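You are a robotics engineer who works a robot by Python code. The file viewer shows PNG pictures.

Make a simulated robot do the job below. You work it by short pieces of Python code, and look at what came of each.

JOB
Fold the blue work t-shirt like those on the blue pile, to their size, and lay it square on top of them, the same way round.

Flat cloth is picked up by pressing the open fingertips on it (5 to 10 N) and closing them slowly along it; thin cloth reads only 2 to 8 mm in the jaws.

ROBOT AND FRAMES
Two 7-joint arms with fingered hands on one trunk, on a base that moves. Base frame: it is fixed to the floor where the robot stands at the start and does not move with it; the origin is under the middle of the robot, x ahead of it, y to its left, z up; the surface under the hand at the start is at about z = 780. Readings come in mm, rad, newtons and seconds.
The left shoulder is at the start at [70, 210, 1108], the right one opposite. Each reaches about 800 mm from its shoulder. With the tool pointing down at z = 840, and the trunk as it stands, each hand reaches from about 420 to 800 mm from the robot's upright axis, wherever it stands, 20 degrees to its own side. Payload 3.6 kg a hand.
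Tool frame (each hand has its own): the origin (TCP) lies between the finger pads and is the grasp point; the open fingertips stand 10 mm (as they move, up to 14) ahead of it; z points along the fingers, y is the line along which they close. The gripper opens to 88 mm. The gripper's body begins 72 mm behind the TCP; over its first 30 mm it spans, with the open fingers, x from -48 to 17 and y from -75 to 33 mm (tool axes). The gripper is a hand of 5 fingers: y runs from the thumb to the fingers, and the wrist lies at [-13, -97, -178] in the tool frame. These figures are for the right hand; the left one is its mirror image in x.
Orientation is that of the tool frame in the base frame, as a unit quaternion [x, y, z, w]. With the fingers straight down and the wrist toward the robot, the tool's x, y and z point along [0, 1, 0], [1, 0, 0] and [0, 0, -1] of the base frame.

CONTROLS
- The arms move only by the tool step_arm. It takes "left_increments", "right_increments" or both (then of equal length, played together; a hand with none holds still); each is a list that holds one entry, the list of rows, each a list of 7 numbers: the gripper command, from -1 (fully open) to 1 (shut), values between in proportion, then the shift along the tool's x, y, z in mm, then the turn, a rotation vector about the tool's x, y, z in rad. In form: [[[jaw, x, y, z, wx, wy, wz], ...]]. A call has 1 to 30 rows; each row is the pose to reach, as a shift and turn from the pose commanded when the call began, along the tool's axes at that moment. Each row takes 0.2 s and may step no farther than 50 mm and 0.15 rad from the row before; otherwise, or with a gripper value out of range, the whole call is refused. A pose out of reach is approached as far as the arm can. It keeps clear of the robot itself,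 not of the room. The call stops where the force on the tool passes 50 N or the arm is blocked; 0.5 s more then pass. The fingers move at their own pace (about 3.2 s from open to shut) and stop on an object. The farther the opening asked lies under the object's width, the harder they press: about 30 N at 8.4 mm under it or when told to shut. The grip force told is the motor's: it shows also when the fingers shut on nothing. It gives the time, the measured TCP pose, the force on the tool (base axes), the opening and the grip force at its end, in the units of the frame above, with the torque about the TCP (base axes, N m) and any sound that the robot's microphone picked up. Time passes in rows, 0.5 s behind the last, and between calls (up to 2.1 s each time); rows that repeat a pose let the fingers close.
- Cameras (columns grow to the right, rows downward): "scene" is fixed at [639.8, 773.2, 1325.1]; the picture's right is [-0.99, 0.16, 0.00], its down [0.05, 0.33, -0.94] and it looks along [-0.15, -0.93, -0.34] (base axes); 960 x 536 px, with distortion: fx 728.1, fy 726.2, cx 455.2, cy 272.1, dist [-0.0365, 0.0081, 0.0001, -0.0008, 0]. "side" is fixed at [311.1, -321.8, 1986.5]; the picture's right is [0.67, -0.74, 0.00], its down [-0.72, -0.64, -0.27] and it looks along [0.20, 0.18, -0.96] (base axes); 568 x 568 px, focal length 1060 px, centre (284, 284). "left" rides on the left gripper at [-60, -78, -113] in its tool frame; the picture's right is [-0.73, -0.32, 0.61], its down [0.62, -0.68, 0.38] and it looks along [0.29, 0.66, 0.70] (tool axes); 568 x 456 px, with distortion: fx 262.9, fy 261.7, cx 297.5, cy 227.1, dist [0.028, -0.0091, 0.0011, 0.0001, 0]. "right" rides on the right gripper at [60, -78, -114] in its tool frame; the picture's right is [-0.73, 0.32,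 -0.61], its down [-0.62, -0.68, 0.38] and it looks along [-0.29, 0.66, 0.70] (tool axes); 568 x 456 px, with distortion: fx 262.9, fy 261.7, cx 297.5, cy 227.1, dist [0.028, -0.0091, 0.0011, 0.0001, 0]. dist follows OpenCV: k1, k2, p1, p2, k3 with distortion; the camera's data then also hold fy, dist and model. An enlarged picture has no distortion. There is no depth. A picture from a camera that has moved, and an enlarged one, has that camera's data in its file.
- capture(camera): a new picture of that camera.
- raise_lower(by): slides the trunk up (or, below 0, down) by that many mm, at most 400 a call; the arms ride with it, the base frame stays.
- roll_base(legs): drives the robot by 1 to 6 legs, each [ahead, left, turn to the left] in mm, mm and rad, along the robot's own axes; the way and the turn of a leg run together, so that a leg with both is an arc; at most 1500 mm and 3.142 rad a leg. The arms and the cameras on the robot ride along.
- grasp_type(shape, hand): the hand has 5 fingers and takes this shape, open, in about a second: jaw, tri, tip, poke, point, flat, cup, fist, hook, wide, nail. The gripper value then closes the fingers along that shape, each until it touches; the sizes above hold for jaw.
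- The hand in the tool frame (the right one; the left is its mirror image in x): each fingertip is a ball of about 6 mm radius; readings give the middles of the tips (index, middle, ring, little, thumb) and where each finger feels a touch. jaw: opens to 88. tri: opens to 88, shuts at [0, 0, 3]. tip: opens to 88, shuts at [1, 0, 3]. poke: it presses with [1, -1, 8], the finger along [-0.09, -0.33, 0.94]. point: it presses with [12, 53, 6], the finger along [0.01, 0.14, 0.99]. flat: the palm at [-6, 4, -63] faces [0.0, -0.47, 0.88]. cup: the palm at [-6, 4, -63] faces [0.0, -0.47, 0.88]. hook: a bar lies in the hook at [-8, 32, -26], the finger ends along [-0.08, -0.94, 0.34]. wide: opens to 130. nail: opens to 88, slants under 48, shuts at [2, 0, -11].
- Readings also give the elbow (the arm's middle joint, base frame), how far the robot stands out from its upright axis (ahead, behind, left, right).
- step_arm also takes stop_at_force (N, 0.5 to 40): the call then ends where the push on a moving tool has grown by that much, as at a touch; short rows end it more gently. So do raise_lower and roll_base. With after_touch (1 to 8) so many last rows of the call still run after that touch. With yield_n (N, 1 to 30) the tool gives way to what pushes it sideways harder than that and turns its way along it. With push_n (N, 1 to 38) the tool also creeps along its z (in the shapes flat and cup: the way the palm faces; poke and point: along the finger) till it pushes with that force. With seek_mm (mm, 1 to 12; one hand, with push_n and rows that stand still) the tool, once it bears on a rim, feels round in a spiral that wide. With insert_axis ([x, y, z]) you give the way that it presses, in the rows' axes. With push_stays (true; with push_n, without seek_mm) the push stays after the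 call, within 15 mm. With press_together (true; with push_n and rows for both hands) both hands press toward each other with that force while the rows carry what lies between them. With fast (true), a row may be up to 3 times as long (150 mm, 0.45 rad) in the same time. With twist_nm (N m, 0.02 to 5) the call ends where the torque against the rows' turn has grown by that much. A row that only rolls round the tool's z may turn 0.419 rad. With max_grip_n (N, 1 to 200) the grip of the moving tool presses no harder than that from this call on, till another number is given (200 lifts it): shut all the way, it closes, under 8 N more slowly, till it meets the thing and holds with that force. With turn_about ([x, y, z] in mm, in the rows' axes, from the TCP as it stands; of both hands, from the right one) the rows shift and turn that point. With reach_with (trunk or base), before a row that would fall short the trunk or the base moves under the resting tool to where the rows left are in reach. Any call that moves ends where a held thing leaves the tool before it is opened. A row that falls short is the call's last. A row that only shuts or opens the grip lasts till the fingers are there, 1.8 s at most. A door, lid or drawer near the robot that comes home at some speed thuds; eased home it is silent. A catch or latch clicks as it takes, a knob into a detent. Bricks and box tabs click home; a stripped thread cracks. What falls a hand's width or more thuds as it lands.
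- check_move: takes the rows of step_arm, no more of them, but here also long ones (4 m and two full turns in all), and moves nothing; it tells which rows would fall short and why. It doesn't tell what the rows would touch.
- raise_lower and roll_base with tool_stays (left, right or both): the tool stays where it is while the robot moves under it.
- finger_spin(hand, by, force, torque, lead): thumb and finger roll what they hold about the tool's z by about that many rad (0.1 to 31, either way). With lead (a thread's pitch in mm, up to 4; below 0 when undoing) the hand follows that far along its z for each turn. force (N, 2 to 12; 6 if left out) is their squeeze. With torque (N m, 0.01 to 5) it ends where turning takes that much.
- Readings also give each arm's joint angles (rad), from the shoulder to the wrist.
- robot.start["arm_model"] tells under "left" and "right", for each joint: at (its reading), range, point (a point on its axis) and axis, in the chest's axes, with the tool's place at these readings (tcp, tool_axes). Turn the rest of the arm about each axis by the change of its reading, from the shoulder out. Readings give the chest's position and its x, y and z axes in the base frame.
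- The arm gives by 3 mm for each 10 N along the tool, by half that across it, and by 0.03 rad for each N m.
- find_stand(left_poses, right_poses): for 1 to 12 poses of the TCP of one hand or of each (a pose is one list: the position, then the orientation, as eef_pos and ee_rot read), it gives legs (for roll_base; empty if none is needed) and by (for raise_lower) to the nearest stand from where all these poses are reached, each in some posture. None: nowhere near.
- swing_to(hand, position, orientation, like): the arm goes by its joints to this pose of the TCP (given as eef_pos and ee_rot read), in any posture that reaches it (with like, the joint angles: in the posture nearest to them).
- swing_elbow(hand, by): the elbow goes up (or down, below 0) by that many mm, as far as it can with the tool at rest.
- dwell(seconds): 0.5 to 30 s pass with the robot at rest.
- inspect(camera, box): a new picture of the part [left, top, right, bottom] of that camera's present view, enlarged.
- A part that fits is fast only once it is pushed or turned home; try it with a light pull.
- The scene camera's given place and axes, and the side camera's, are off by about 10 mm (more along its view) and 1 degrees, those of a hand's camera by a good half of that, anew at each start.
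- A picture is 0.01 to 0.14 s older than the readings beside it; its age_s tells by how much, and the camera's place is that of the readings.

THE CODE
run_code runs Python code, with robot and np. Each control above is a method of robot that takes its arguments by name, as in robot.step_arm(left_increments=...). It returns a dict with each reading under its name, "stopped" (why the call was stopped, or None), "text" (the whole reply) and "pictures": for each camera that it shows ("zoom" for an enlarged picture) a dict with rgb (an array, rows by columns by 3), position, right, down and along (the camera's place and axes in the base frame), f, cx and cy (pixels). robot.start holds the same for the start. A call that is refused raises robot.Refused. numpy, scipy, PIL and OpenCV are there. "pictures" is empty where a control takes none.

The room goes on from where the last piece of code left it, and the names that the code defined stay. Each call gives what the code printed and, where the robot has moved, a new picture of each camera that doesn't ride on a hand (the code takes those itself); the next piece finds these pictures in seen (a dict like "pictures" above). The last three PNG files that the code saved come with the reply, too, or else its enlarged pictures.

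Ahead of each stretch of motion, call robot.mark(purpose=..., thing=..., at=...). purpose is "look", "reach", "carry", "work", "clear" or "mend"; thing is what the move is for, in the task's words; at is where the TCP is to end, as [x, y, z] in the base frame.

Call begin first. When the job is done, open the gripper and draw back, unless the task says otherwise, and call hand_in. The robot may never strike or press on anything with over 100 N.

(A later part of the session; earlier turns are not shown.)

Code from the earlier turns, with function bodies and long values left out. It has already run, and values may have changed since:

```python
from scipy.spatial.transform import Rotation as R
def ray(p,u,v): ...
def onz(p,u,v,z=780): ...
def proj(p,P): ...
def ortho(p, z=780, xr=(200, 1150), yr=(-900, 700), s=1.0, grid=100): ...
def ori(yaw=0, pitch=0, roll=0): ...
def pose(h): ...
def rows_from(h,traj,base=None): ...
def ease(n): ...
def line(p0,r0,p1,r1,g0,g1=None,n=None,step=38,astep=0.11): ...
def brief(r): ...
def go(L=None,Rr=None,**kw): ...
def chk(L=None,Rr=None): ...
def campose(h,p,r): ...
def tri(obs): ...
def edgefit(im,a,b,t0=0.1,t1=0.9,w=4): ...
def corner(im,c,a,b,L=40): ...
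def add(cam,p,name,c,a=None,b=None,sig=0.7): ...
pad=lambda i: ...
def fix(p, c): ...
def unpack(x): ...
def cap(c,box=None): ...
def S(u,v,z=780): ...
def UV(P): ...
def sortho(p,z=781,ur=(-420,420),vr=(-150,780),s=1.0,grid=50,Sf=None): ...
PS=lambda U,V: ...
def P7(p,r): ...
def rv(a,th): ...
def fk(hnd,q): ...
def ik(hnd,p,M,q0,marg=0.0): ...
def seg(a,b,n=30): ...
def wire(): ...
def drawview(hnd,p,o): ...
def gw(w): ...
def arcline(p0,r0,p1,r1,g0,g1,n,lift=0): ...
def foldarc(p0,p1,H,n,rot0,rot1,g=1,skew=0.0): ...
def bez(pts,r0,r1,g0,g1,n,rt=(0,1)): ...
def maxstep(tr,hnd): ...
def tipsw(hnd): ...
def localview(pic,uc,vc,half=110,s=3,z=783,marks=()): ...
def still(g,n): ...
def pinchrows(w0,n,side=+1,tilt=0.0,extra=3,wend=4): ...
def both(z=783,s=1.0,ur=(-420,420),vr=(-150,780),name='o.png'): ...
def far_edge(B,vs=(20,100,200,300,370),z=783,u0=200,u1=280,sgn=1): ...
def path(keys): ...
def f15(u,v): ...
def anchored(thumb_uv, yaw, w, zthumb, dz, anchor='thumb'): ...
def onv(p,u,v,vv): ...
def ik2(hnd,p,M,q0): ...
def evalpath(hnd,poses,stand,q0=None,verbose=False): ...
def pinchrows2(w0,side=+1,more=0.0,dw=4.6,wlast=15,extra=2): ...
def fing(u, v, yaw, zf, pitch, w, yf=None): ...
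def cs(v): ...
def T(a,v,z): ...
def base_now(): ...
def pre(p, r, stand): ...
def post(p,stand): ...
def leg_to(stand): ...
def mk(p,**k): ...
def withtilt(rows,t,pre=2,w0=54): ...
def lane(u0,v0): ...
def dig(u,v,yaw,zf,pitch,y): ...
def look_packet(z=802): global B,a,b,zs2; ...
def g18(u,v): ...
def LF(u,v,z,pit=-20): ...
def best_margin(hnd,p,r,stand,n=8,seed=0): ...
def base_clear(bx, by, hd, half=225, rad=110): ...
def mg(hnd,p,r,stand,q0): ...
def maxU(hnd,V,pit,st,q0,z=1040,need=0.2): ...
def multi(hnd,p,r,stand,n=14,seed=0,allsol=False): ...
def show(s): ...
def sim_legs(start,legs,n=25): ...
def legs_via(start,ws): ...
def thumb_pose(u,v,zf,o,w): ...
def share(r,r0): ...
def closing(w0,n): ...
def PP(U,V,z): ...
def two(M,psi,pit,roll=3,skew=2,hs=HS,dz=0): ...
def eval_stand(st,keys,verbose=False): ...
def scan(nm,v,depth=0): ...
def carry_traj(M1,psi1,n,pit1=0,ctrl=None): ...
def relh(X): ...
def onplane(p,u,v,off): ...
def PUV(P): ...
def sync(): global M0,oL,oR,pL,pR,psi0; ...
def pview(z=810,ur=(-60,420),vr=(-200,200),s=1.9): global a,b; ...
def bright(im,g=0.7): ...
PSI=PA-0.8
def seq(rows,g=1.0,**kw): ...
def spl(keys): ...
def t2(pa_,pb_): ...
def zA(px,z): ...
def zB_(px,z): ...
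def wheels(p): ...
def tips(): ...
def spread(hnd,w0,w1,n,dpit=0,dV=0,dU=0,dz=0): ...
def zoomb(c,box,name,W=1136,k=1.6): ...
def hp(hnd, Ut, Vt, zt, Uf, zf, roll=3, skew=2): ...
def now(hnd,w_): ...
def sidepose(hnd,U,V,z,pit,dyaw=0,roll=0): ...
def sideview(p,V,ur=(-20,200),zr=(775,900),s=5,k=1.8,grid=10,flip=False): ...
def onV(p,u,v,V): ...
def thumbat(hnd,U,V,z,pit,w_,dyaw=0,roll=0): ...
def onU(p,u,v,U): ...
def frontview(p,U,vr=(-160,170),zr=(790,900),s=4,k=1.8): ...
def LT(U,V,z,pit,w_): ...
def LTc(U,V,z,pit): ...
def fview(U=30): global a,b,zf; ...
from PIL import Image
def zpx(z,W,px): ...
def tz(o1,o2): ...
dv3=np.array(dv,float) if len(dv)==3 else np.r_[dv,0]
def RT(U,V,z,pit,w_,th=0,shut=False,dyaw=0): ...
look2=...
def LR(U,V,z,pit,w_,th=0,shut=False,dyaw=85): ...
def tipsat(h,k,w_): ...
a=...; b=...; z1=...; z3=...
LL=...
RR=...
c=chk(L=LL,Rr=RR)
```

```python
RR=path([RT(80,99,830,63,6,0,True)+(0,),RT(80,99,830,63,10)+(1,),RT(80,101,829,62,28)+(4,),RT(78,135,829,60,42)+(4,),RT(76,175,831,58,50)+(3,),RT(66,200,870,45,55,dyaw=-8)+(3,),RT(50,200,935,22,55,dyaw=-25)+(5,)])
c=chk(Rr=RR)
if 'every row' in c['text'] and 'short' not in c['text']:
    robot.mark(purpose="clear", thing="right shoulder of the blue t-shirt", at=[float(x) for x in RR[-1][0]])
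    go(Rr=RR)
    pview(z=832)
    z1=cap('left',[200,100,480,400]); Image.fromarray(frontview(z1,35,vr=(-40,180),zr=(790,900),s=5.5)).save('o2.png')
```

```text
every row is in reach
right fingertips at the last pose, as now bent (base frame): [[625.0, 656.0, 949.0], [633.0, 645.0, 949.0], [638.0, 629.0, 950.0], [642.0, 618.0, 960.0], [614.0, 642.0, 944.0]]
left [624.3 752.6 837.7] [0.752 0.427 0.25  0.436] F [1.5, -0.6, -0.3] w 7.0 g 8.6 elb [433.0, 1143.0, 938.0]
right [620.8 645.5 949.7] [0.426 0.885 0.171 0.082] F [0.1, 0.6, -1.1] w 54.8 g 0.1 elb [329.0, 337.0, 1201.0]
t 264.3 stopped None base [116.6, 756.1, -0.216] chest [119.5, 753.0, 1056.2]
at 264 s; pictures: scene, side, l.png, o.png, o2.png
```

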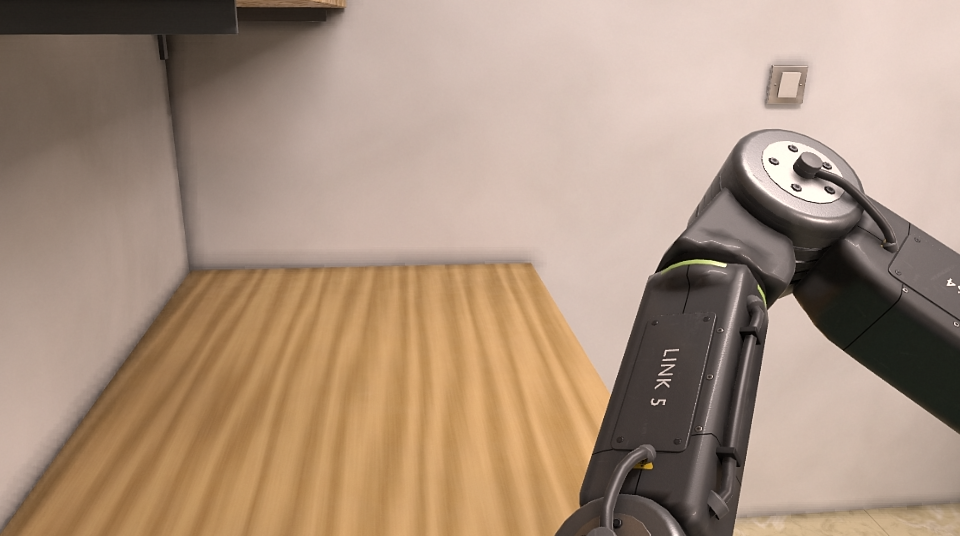

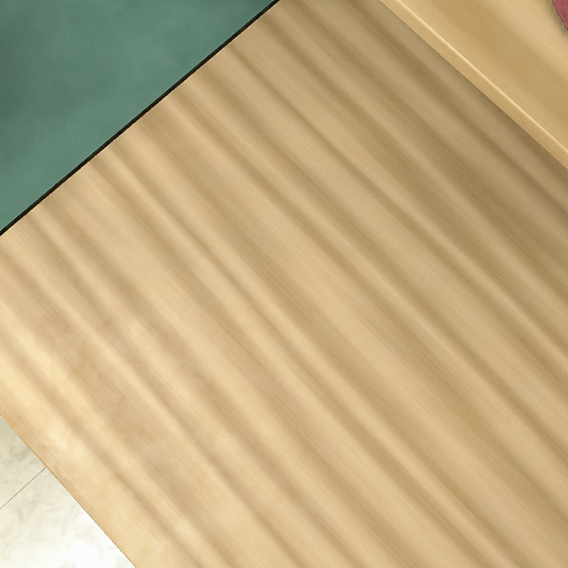

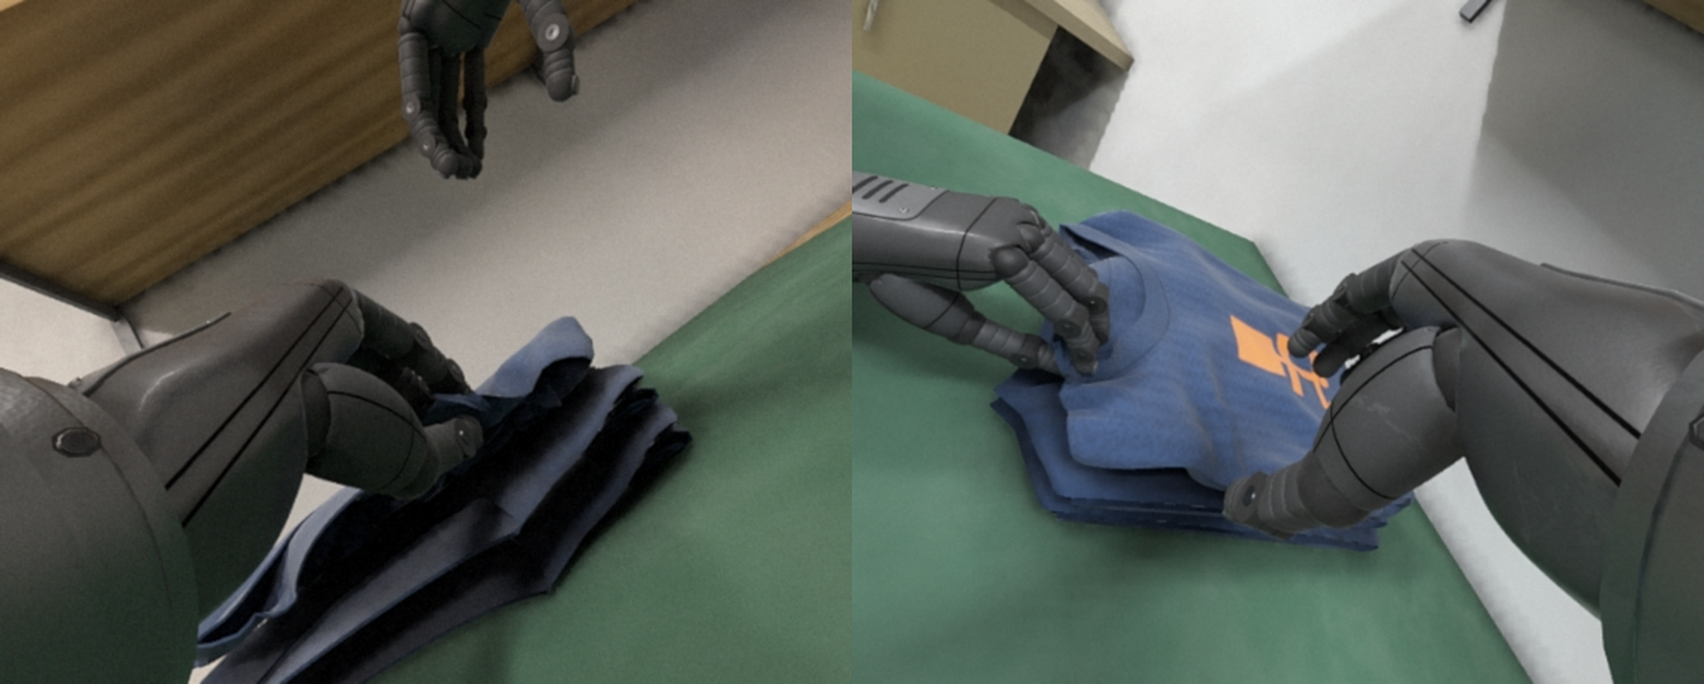

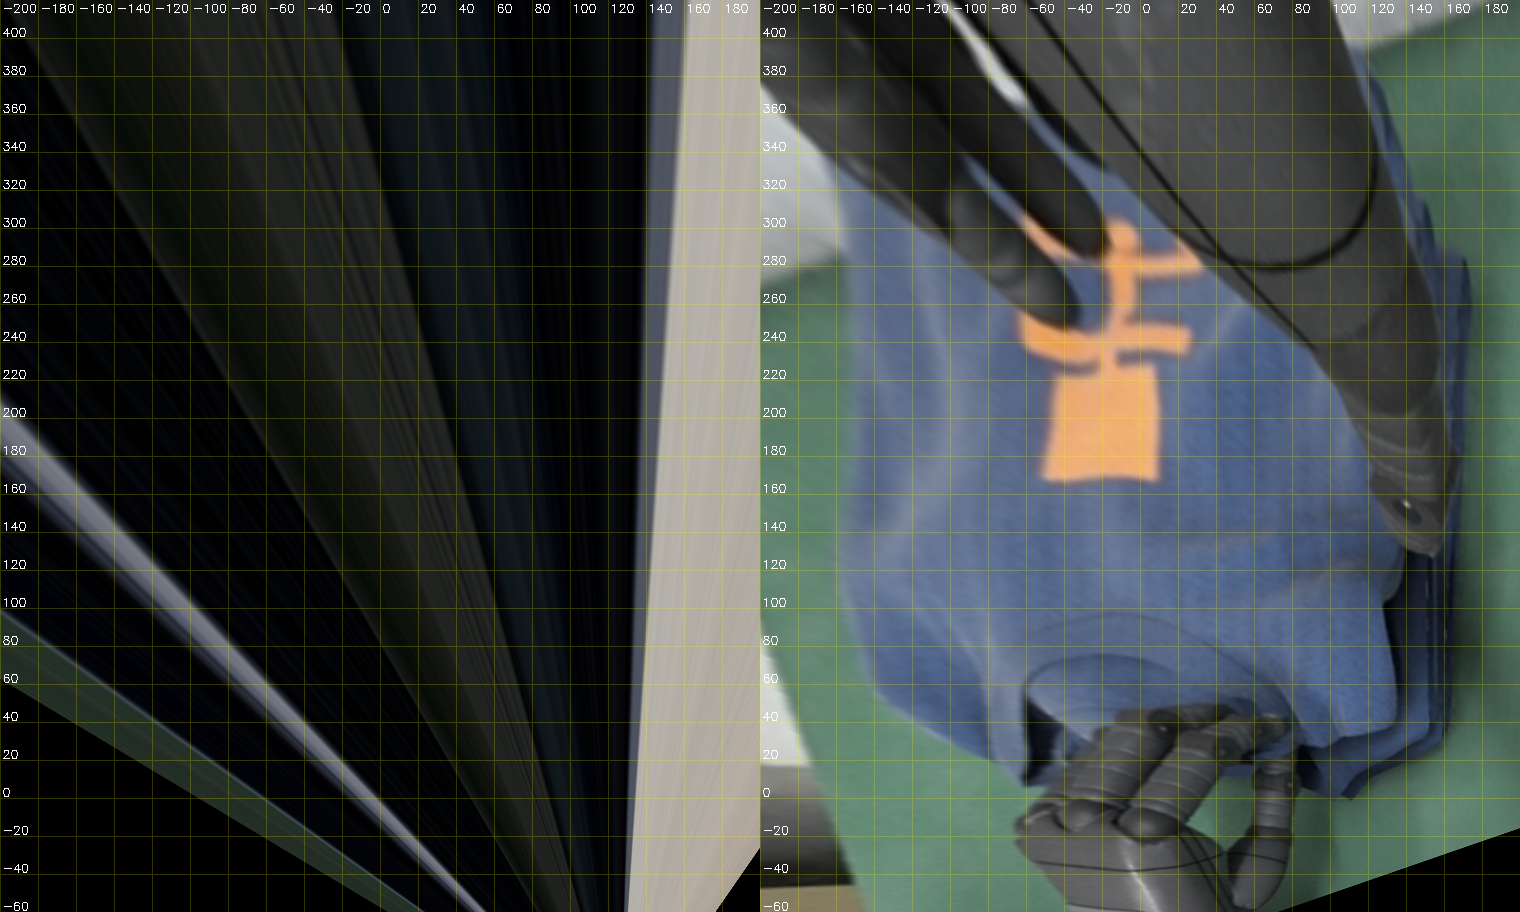

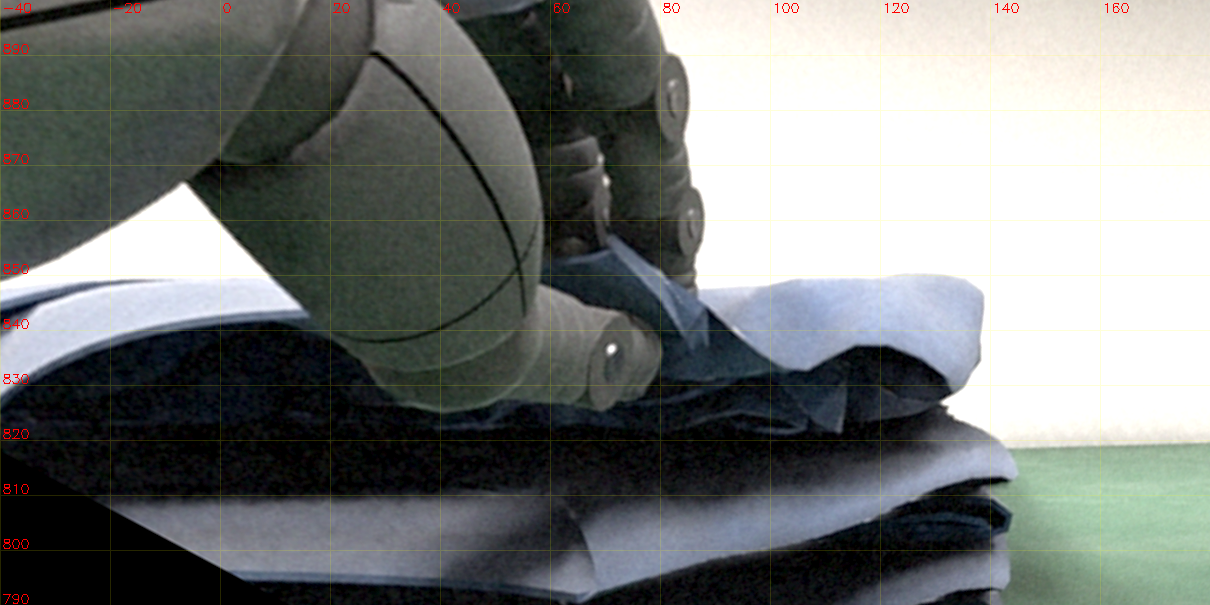

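```python
LL=path([LR(19,75,830,60,3,0,True)+(0,),LR(16,83,828,58,3,0,True)+(3,),LR(16,83,828,58,10)+(1,),LR(15,83,828,58,24)+(3,),LR(-22,84,828,56,36)+(4,),LR(-45,60,860,46,45)+(3,),LR(-45,-30,930,28,55,dyaw=78)+(5,),LR(-30,-90,975,12,55,dyaw=68)+(5,)])
c=chk(L=LL)
if 'every row' in c['text'] and 'short' not in c['text']:
    robot.mark(purpose="clear", thing="right neck point of the blue t-shirt", at=[float(x) for x in LL[-1][0]])
    go(L=LL)
    pview(z=838)
```

```text
left hand would fall short: row 14, 15, 16, 17 (row 14: joint 4 at its end (1 is at the shoulder); short by 9.0 mm and 0.035 rad; another posture of the arm reaches the last pose; with reach_with the robot looks for a place from which the rows are in reach)
left fingertips at the last pose, as now bent (base frame): [[674.0, 889.0, 983.0], [683.0, 901.0, 984.0], [691.0, 913.0, 985.0], [701.0, 922.0, 995.0], [668.0, 902.0, 983.0]]
at 264 s; pictures: scene, side
```

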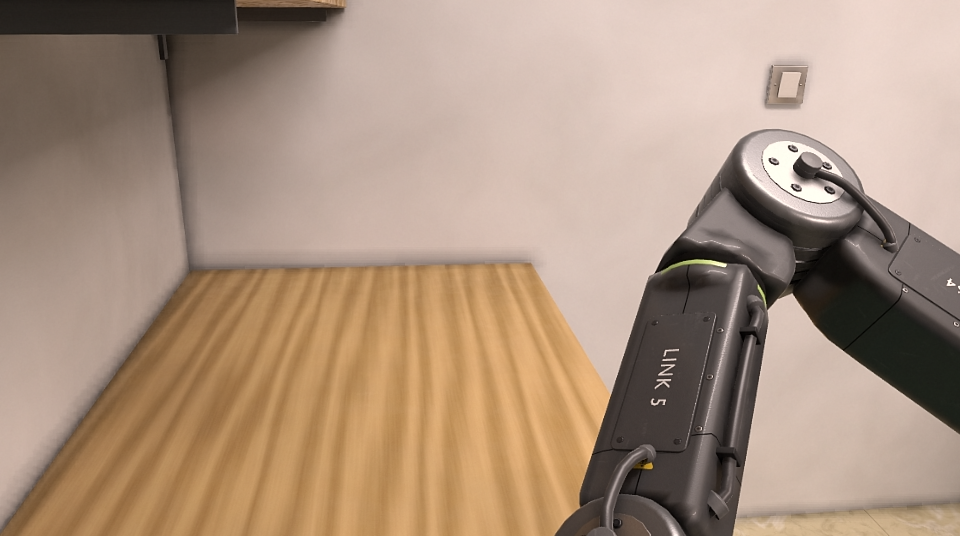

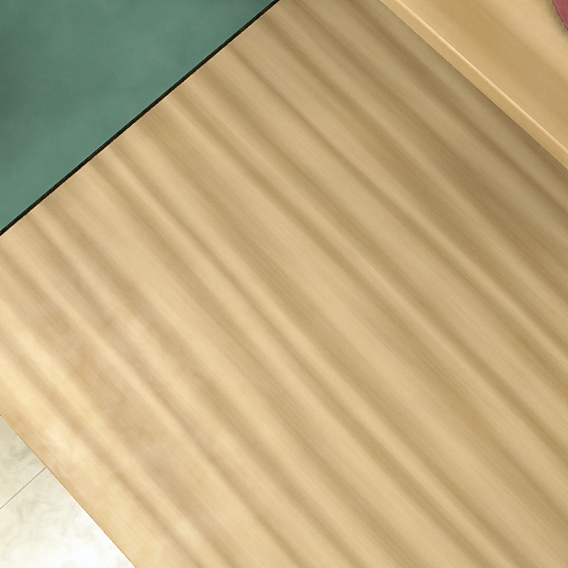

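```python
LL=path([LR(19,75,830,60,3,0,True)+(0,),LR(16,83,828,58,3,0,True)+(3,),LR(16,83,828,58,10)+(1,),LR(15,83,828,58,24)+(3,),LR(-18,84,828,55,34)+(4,),LR(-24,66,862,45,44,dyaw=82)+(3,),LR(-20,-25,930,28,55,dyaw=76)+(5,),LR(-15,-90,975,12,55,dyaw=68)+(5,)])
c=chk(L=LL)
if 'every row' in c['text'] and 'short' not in c['text']:
    robot.mark(purpose="clear", thing="right neck point of the blue t-shirt", at=[float(x) for x in LL[-1][0]])
    go(L=LL)
    pview(z=838)
```

```text
every row is in reach
left fingertips at the last pose, as now bent (base frame): [[687.0, 882.0, 983.0], [696.0, 895.0, 984.0], [704.0, 907.0, 985.0], [714.0, 915.0, 995.0], [682.0, 896.0, 983.0]]
left [684.7 894.7 984. ] [0.929 0.355 0.034 0.096] F [-0.4, 0.1, 0.1] w 54.1 g 0.1 elb [397.0, 1201.0, 1088.0]
right [620.7 646.3 949.7] [0.425 0.885 0.171 0.083] F [0.0, 0.5, -1.1] w 54.8 g 0.1 elb [330.0, 337.0, 1201.0]
t 269.6 stopped None base [116.6, 756.1, -0.216] chest [119.7, 753.6, 1057.0]
at 270 s; pictures: scene, side, l.png, o.png
```

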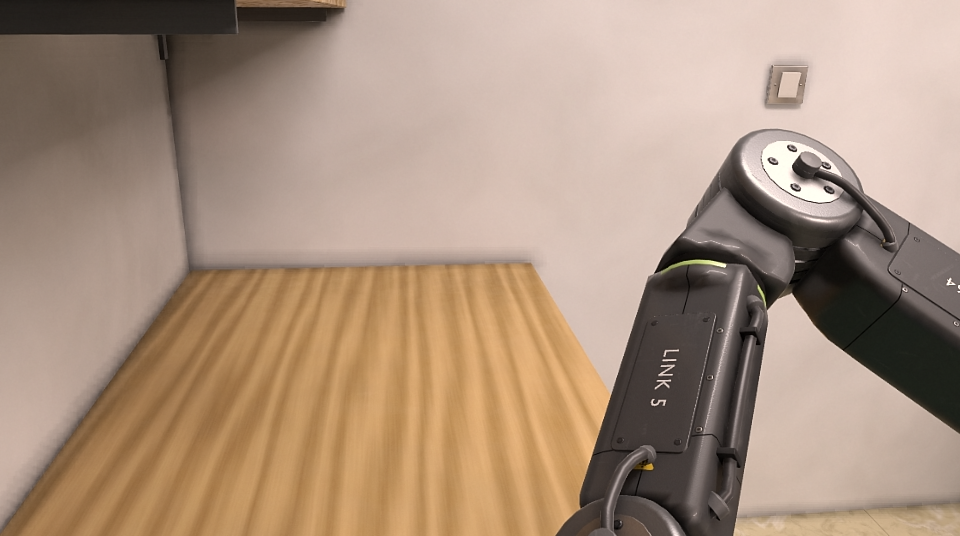

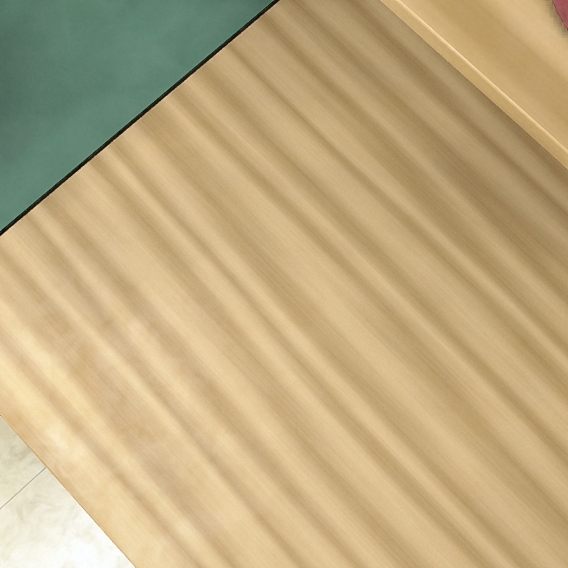

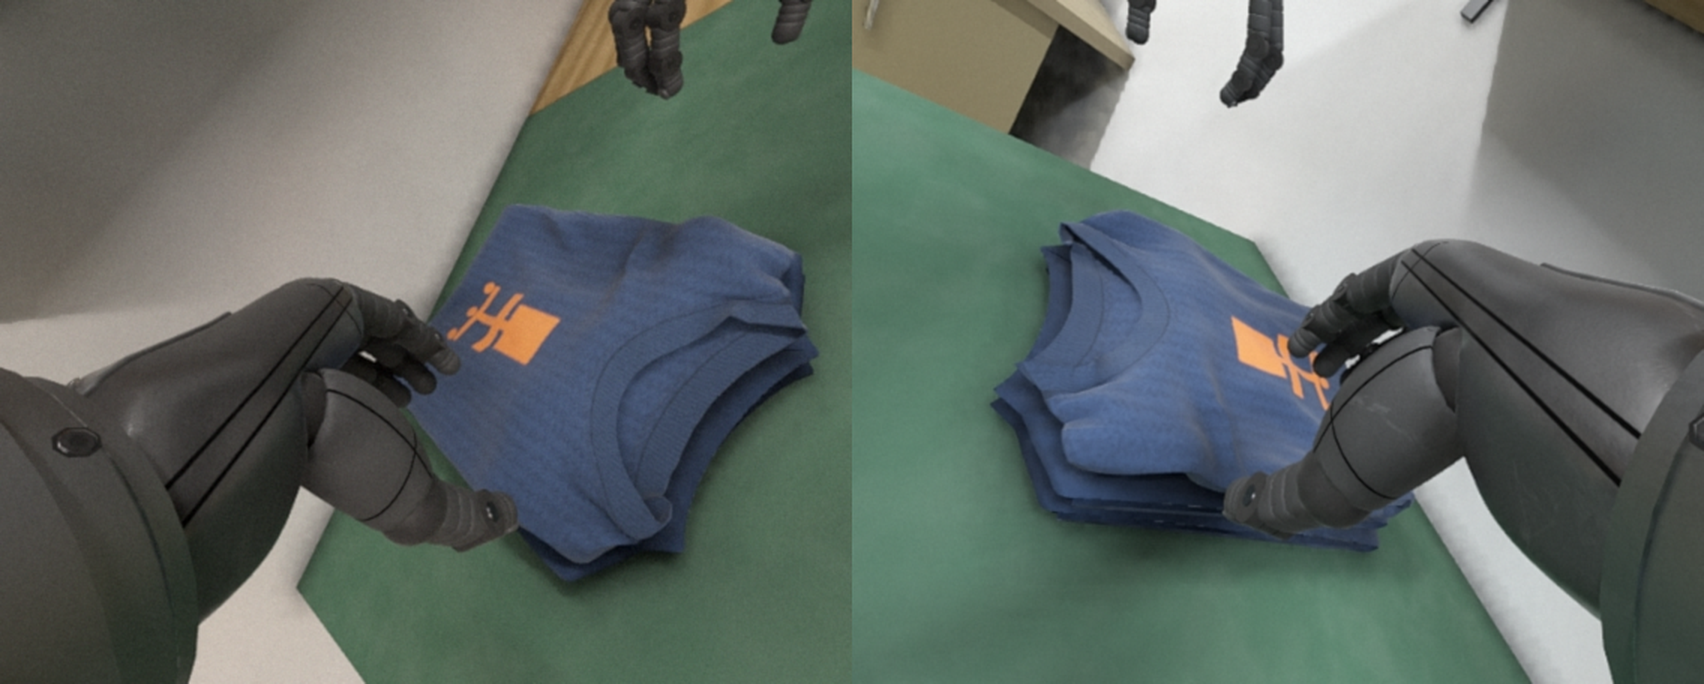

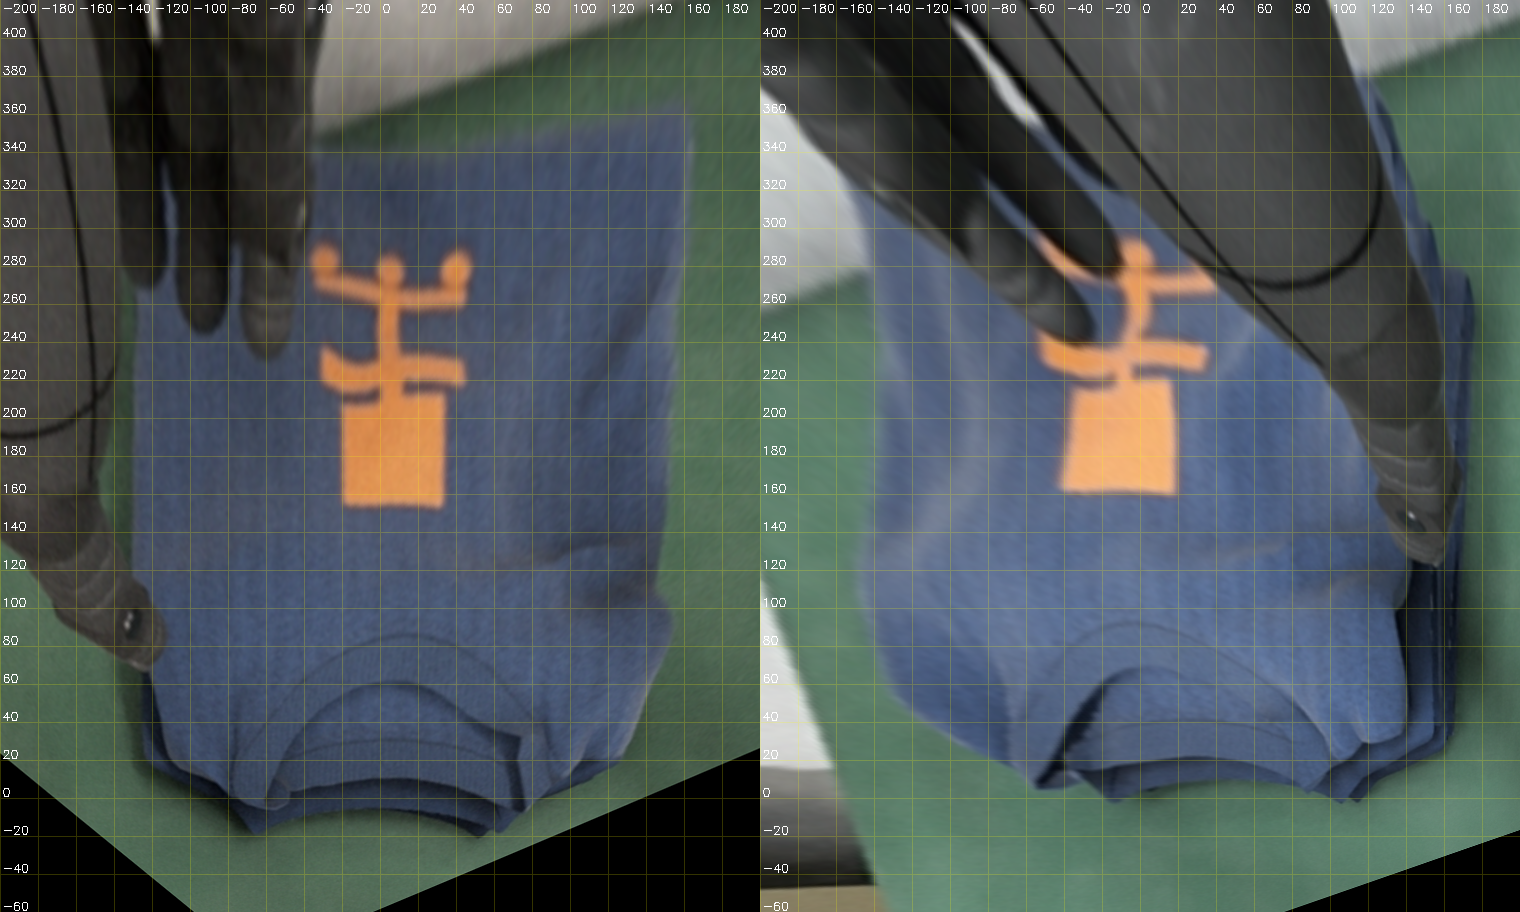

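```python
zl=zoomb('left',[250,110,568,410],'z1.png',W=1200,k=1.5)
zr_=zoomb('right',[70,110,400,400],'z3.png',W=1200,k=1.5)
print(np.r_[PUV(np.array(zl['position'])),zl['position'][2]],np.r_[PUV(np.array(zr_['position'])),zr_['position'][2]])
```

```text
[-103.99601283  -59.73000408 1091.76715356] [ -31.80033393  248.355021   1024.61283673]
at 270 s; pictures: z1.png, z3.png
```

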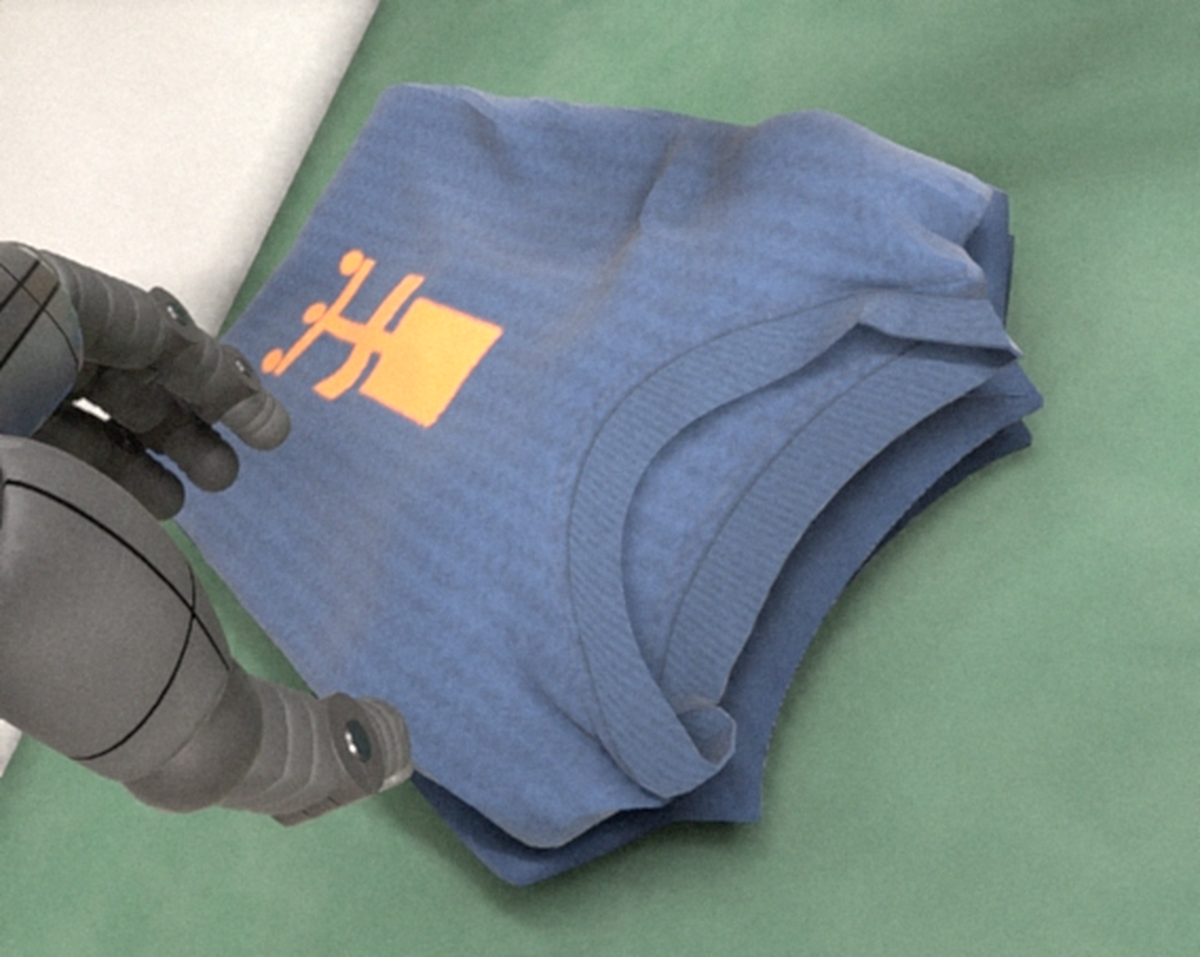

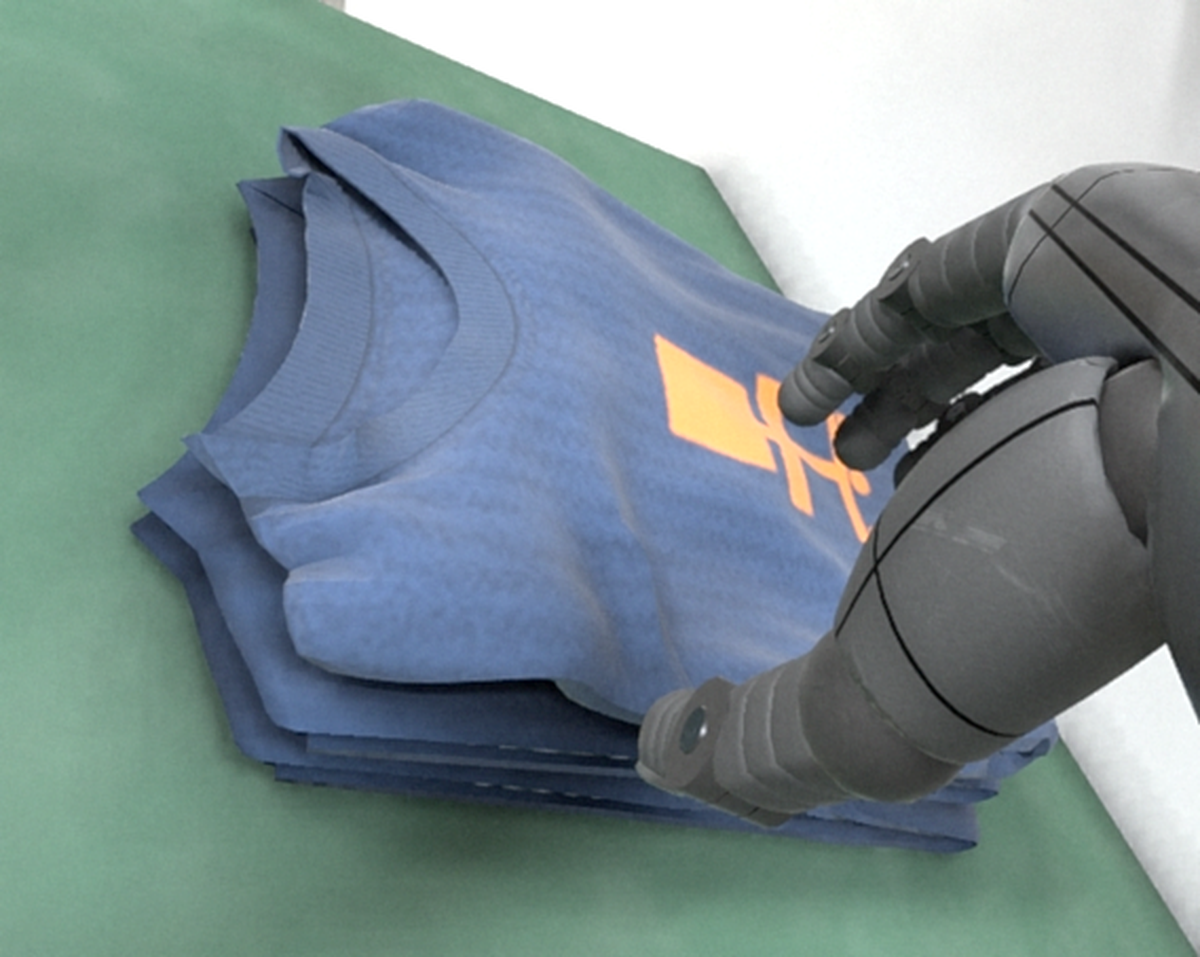

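```python
M={'pile R neck':((1043,403),(138,494)),'pile2 R neck':((1031,443),(130,527)),'pile L neck':((758,821),(237,184)),
'R neck tip':((1021,355),(184,440)),'L neck top':((722,762),(282,129)),'L neck low':((722,703),(305,175)),
'print tl':((429,428),(656,335)),'print tr':((502,330),(670,432)),'print br':((421,297),(775,472)),'seat r':((422,278),(810,514)),'mid wheel':((313,316),(858,483)),
'R shoulder':((992,189),(300,655)),'R bump':((815,112),(555,681)),'ridge':((640,228),(628,522)),'front band kink':((858,322),(355,432)),'R seam':((988,299),(243,500))}
for k,(p1,p3) in M.items(): print(k,*tz(zpx(zl,1200,p1),zpx(zr_,1200,p3)))
for k,p,zs in (('far R corner',(395,86),(838,845,852)),('far edge mid',(270,280),(830,835,840)),('L shoulder',(548,848),(826,832,838)),('L edge',(200,550),(830,838,845)),('pile L shoulder',(515,885),(805,810)),('R edge',(650,110),(830,838,845))):
    print(k,[PUV(onz(*zpx(zl,1200,p),z)).round(0) for z in zs])
```

```text
pile R neck [ -1.4  80.4 802.4] [array([-10.1,  -2.6]), array([-11.5,  -0.1])]
pile2 R neck [  2.2  76.1 782.2] [array([-9.8, -2.7]), array([-11.1,   0. ])]
pile L neck [-6.000e-01 -6.740e+01  7.975e+02] [array([-8.5, -5.3]), array([-7.5, -1.2])]
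R neck tip [5.000e-01 8.090e+01 8.273e+02] [array([-9.8, -2.4]), array([-11.1,  -0.3])]
L neck top [  1.8 -59.8 832.2] [array([-8.4, -5.2]), array([-7.5, -1.2])]
L neck low [ 12.4 -46.4 827.6] [array([-8.8, -5.2]), array([-8.2, -1. ])]
print tl [147.8 -21.  848.5] [array([-3.2, -2.4]), array([-3.9,  0.6])]
print tr [148.9  30.1 845.5] [array([-2.5, -1.7]), array([-3.2,  0.6])]
print br [202.6  31.4 847.5] [array([-2.3, -1.8]), array([-3.2,  0.8])]
seat r [221.6  43.8 841.9] [array([-4. , -3.3]), array([-5.9,  1.4])]
mid wheel [278.7   3.6 838.6] [array([-1.8, -1.6]), array([-2.5,  0.7])]
R shoulder [ 32.5 134.  829. ] [array([-9.4, -2.1]), array([-12.6,   1.4])]
R bump [ 85.  143.7 850.7] [array([-5.8, -2.4]), array([-8.6,  1.6])]
ridge [117.   85.6 850.7] [array([-3.4, -1.9]), array([-4.6,  0.8])]
front band kink [ 35.7  73.4 839.6] [array([-6.9, -2.4]), array([-8.1,  0.2])]
R seam [ 15.1  95.5 828.9] [array([-9.5, -2.4]), array([-11.2,   0.2])]
far R corner [array([355., 160.]), array([343., 154.]), array([330., 148.])]
far edge mid [array([349.,  14.]), array([341.,  13.]), array([332.,  11.])]
L shoulder [array([  23., -110.]), array([  21., -109.]), array([  18., -108.])]
L edge [array([ 242., -131.]), array([ 232., -129.]), array([ 222., -127.])]
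pile L shoulder [array([  35., -130.]), array([  33., -129.])]
R edge [array([167., 157.]), array([159., 150.]), array([152., 144.])]
at 270 s; pictures: none, as the robot has not moved
```

```python
def camat(h,k,ref):
    p0,o0=pose(h); d=dict(ref); T=k[1]*o0.inv()
    d['position']=k[0]+T.apply(np.array(ref['position'],float)-p0)
    for n in('right','down','along'): d[n]=T.apply(np.array(ref[n],float))
    return d
C=[PP(0,-65,830),PP(35,-130,830),PP(355,-130,845),PP(355,150,845),PP(35,146,830),PP(0,82,830)]
kl=LR(-25,-205,1010,10,88,dyaw=82); kr=RT(-25,250,1000,12,88,dyaw=-80)
print(proj(camat('left',kl,a),C).round(0).tolist()); print(proj(camat('right',kr,b),C).round(0).tolist())
print(kl[0],kr[0])
LL=path([LR(-15,-90,975,12,55,dyaw=68)+(0,),kl+(10,)]); RR=path([RT(50,200,935,22,55,dyaw=-25)+(0,),kr+(10,)])
c=chk(L=LL,Rr=RR); print(c['text'][:400])
```

```text
[[569.0, 284.0], [471.0, 304.0], [328.0, 181.0], [441.0, 63.0], [733.0, 85.0], [731.0, 154.0]]
[[-10000.0, -10000.0], [-10000.0, -10000.0], [137.0, 43.0], [257.0, 167.0], [84.0, 279.0], [-34.0, 250.0]]
[ 743.28813448  998.47365706 1021.14442827] [ 554.91557086  601.0602028  1012.84095354]
every row is in reach
left fingertips at the last pose, as now bent (base frame): [[768.0, 975.0, 1024.0], [776.0, 988.0, 1024.0], [784.0, 998.0, 1028.0], [790.0, 1009.0, 1038.0], [716.0, 1016.0, 1013.0]]
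right fingertips at the last pose, as now bent (base frame): [[588.0, 596.0, 1017.0], [584.0, 583.0, 1016.0], [580.0, 569.0, 1020.0], [577.0, 558.0, 1030.0], [523.0, 609.0, 1003.0]]
every row is in reach
left fingertips at the last pose, as now bent (base frame): [[768.0, 975.0, 1024.0], [776.0, 988.0, 1024.0], [784.0, 998.0, 1028.0], [790.0, 1009.0, 1038.0], [716.0, 1016.0, 1013.0]]
right fingertips at the last pose, as now bent (base frame): [[588.0, 596.0, 1017.0], [584.0, 583.0, 1016.0], [580.0, 569.0, 1020.0], [577.0, 558.0, 1030.0], [523.0, 609.0, 1003.0]]
at 270 s; pictures: scene, side
```

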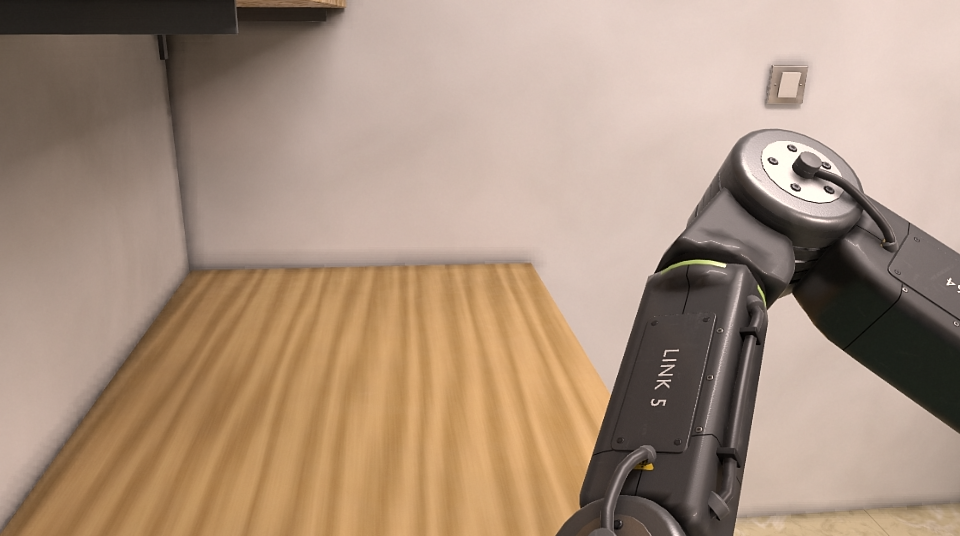

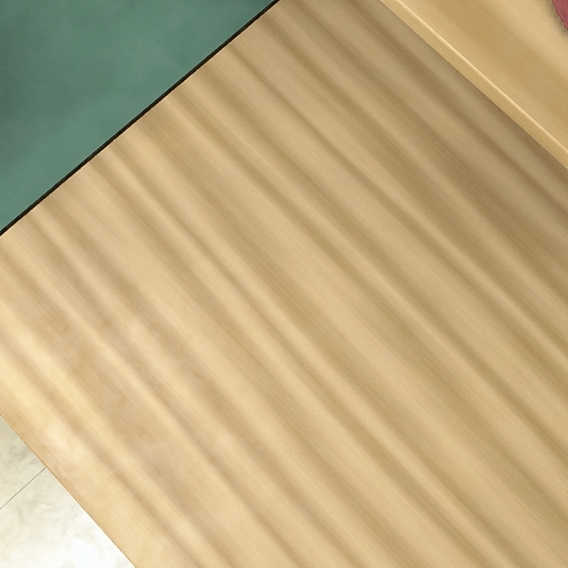

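```python
for V in (-150,-180):
  for dy in (68,74):
    kl=LR(-35,V,1005,6,88,dyaw=dy); print('L',V,dy,proj(camat('left',kl,a),C).round(0).tolist())
for dy in (-45,-55,-62):
    kr=RT(-15,235,1000,10,88,dyaw=dy); print('R',dy,proj(camat('right',kr,b),C).round(0).tolist())
```

```text
L -150 68 [[463.0, 295.0], [397.0, 326.0], [265.0, 223.0], [343.0, 110.0], [539.0, 121.0], [547.0, 174.0]]
L -150 74 [[475.0, 298.0], [403.0, 322.0], [277.0, 207.0], [366.0, 94.0], [581.0, 117.0], [582.0, 177.0]]
L -180 68 [[480.0, 270.0], [412.0, 304.0], [273.0, 211.0], [352.0, 98.0], [555.0, 99.0], [564.0, 150.0]]
L -180 74 [[496.0, 274.0], [421.0, 301.0], [286.0, 196.0], [376.0, 81.0], [602.0, 93.0], [605.0, 151.0]]
R -45 [[100.0, 130.0], [126.0, 102.0], [292.0, 149.0], [345.0, 261.0], [168.0, 292.0], [119.0, 239.0]]
R -55 [[38.0, 117.0], [63.0, 81.0], [260.0, 120.0], [325.0, 233.0], [150.0, 289.0], [85.0, 240.0]]
R -62 [[-16.0, 111.0], [7.0, 66.0], [234.0, 100.0], [310.0, 214.0], [135.0, 287.0], [58.0, 243.0]]
at 270 s; pictures: none, as the robot has not moved
```

```python
kl=LR(-35,-190,1005,8,88,dyaw=74); kr=RT(-15,235,1000,10,88,dyaw=-55)
kl=(kl[0],kl[1],-1.0); kr=(kr[0],kr[1],-1.0)
LL=path([LR(-15,-90,975,12,55,dyaw=68)+(0,),kl+(8,)]); RR=path([RT(50,200,935,22,55,dyaw=-25)+(0,),kr+(8,)])
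c=chk(L=LL,Rr=RR)
if 'every row' in c['text'] and 'short' not in c['text']:
    robot.mark(purpose="clear", thing="folded blue t-shirt on the pile", at=[float(x) for x in kl[0]])
    go(L=LL,Rr=RR)
    pview(z=842)
```

```text
every row is in reach
left fingertips at the last pose, as now bent (base frame): [[745.0, 957.0, 1016.0], [755.0, 968.0, 1017.0], [764.0, 977.0, 1020.0], [773.0, 987.0, 1030.0], [699.0, 1005.0, 1007.0]]
right fingertips at the last pose, as now bent (base frame): [[604.0, 641.0, 1014.0], [606.0, 627.0, 1014.0], [609.0, 613.0, 1017.0], [611.0, 601.0, 1027.0], [539.0, 626.0, 1002.0]]
left [ 723.9  983.2 1014.4] [0.912 0.403 0.03  0.065] F [-0.4, -0.4, 0.6] w 88.0 g 0.0 elb [392.0, 1204.0, 1092.0]
right [ 572.   631.1 1010.7] [0.645 0.759 0.069 0.058] F [-0.8, 0.5, -1.4] w 87.8 g 0.0 elb [291.0, 371.0, 1272.0]
t 272.6 stopped None base [116.6, 756.1, -0.216] chest [119.5, 753.9, 1057.3]
at 273 s; pictures: scene, side, l.png, o.png
```

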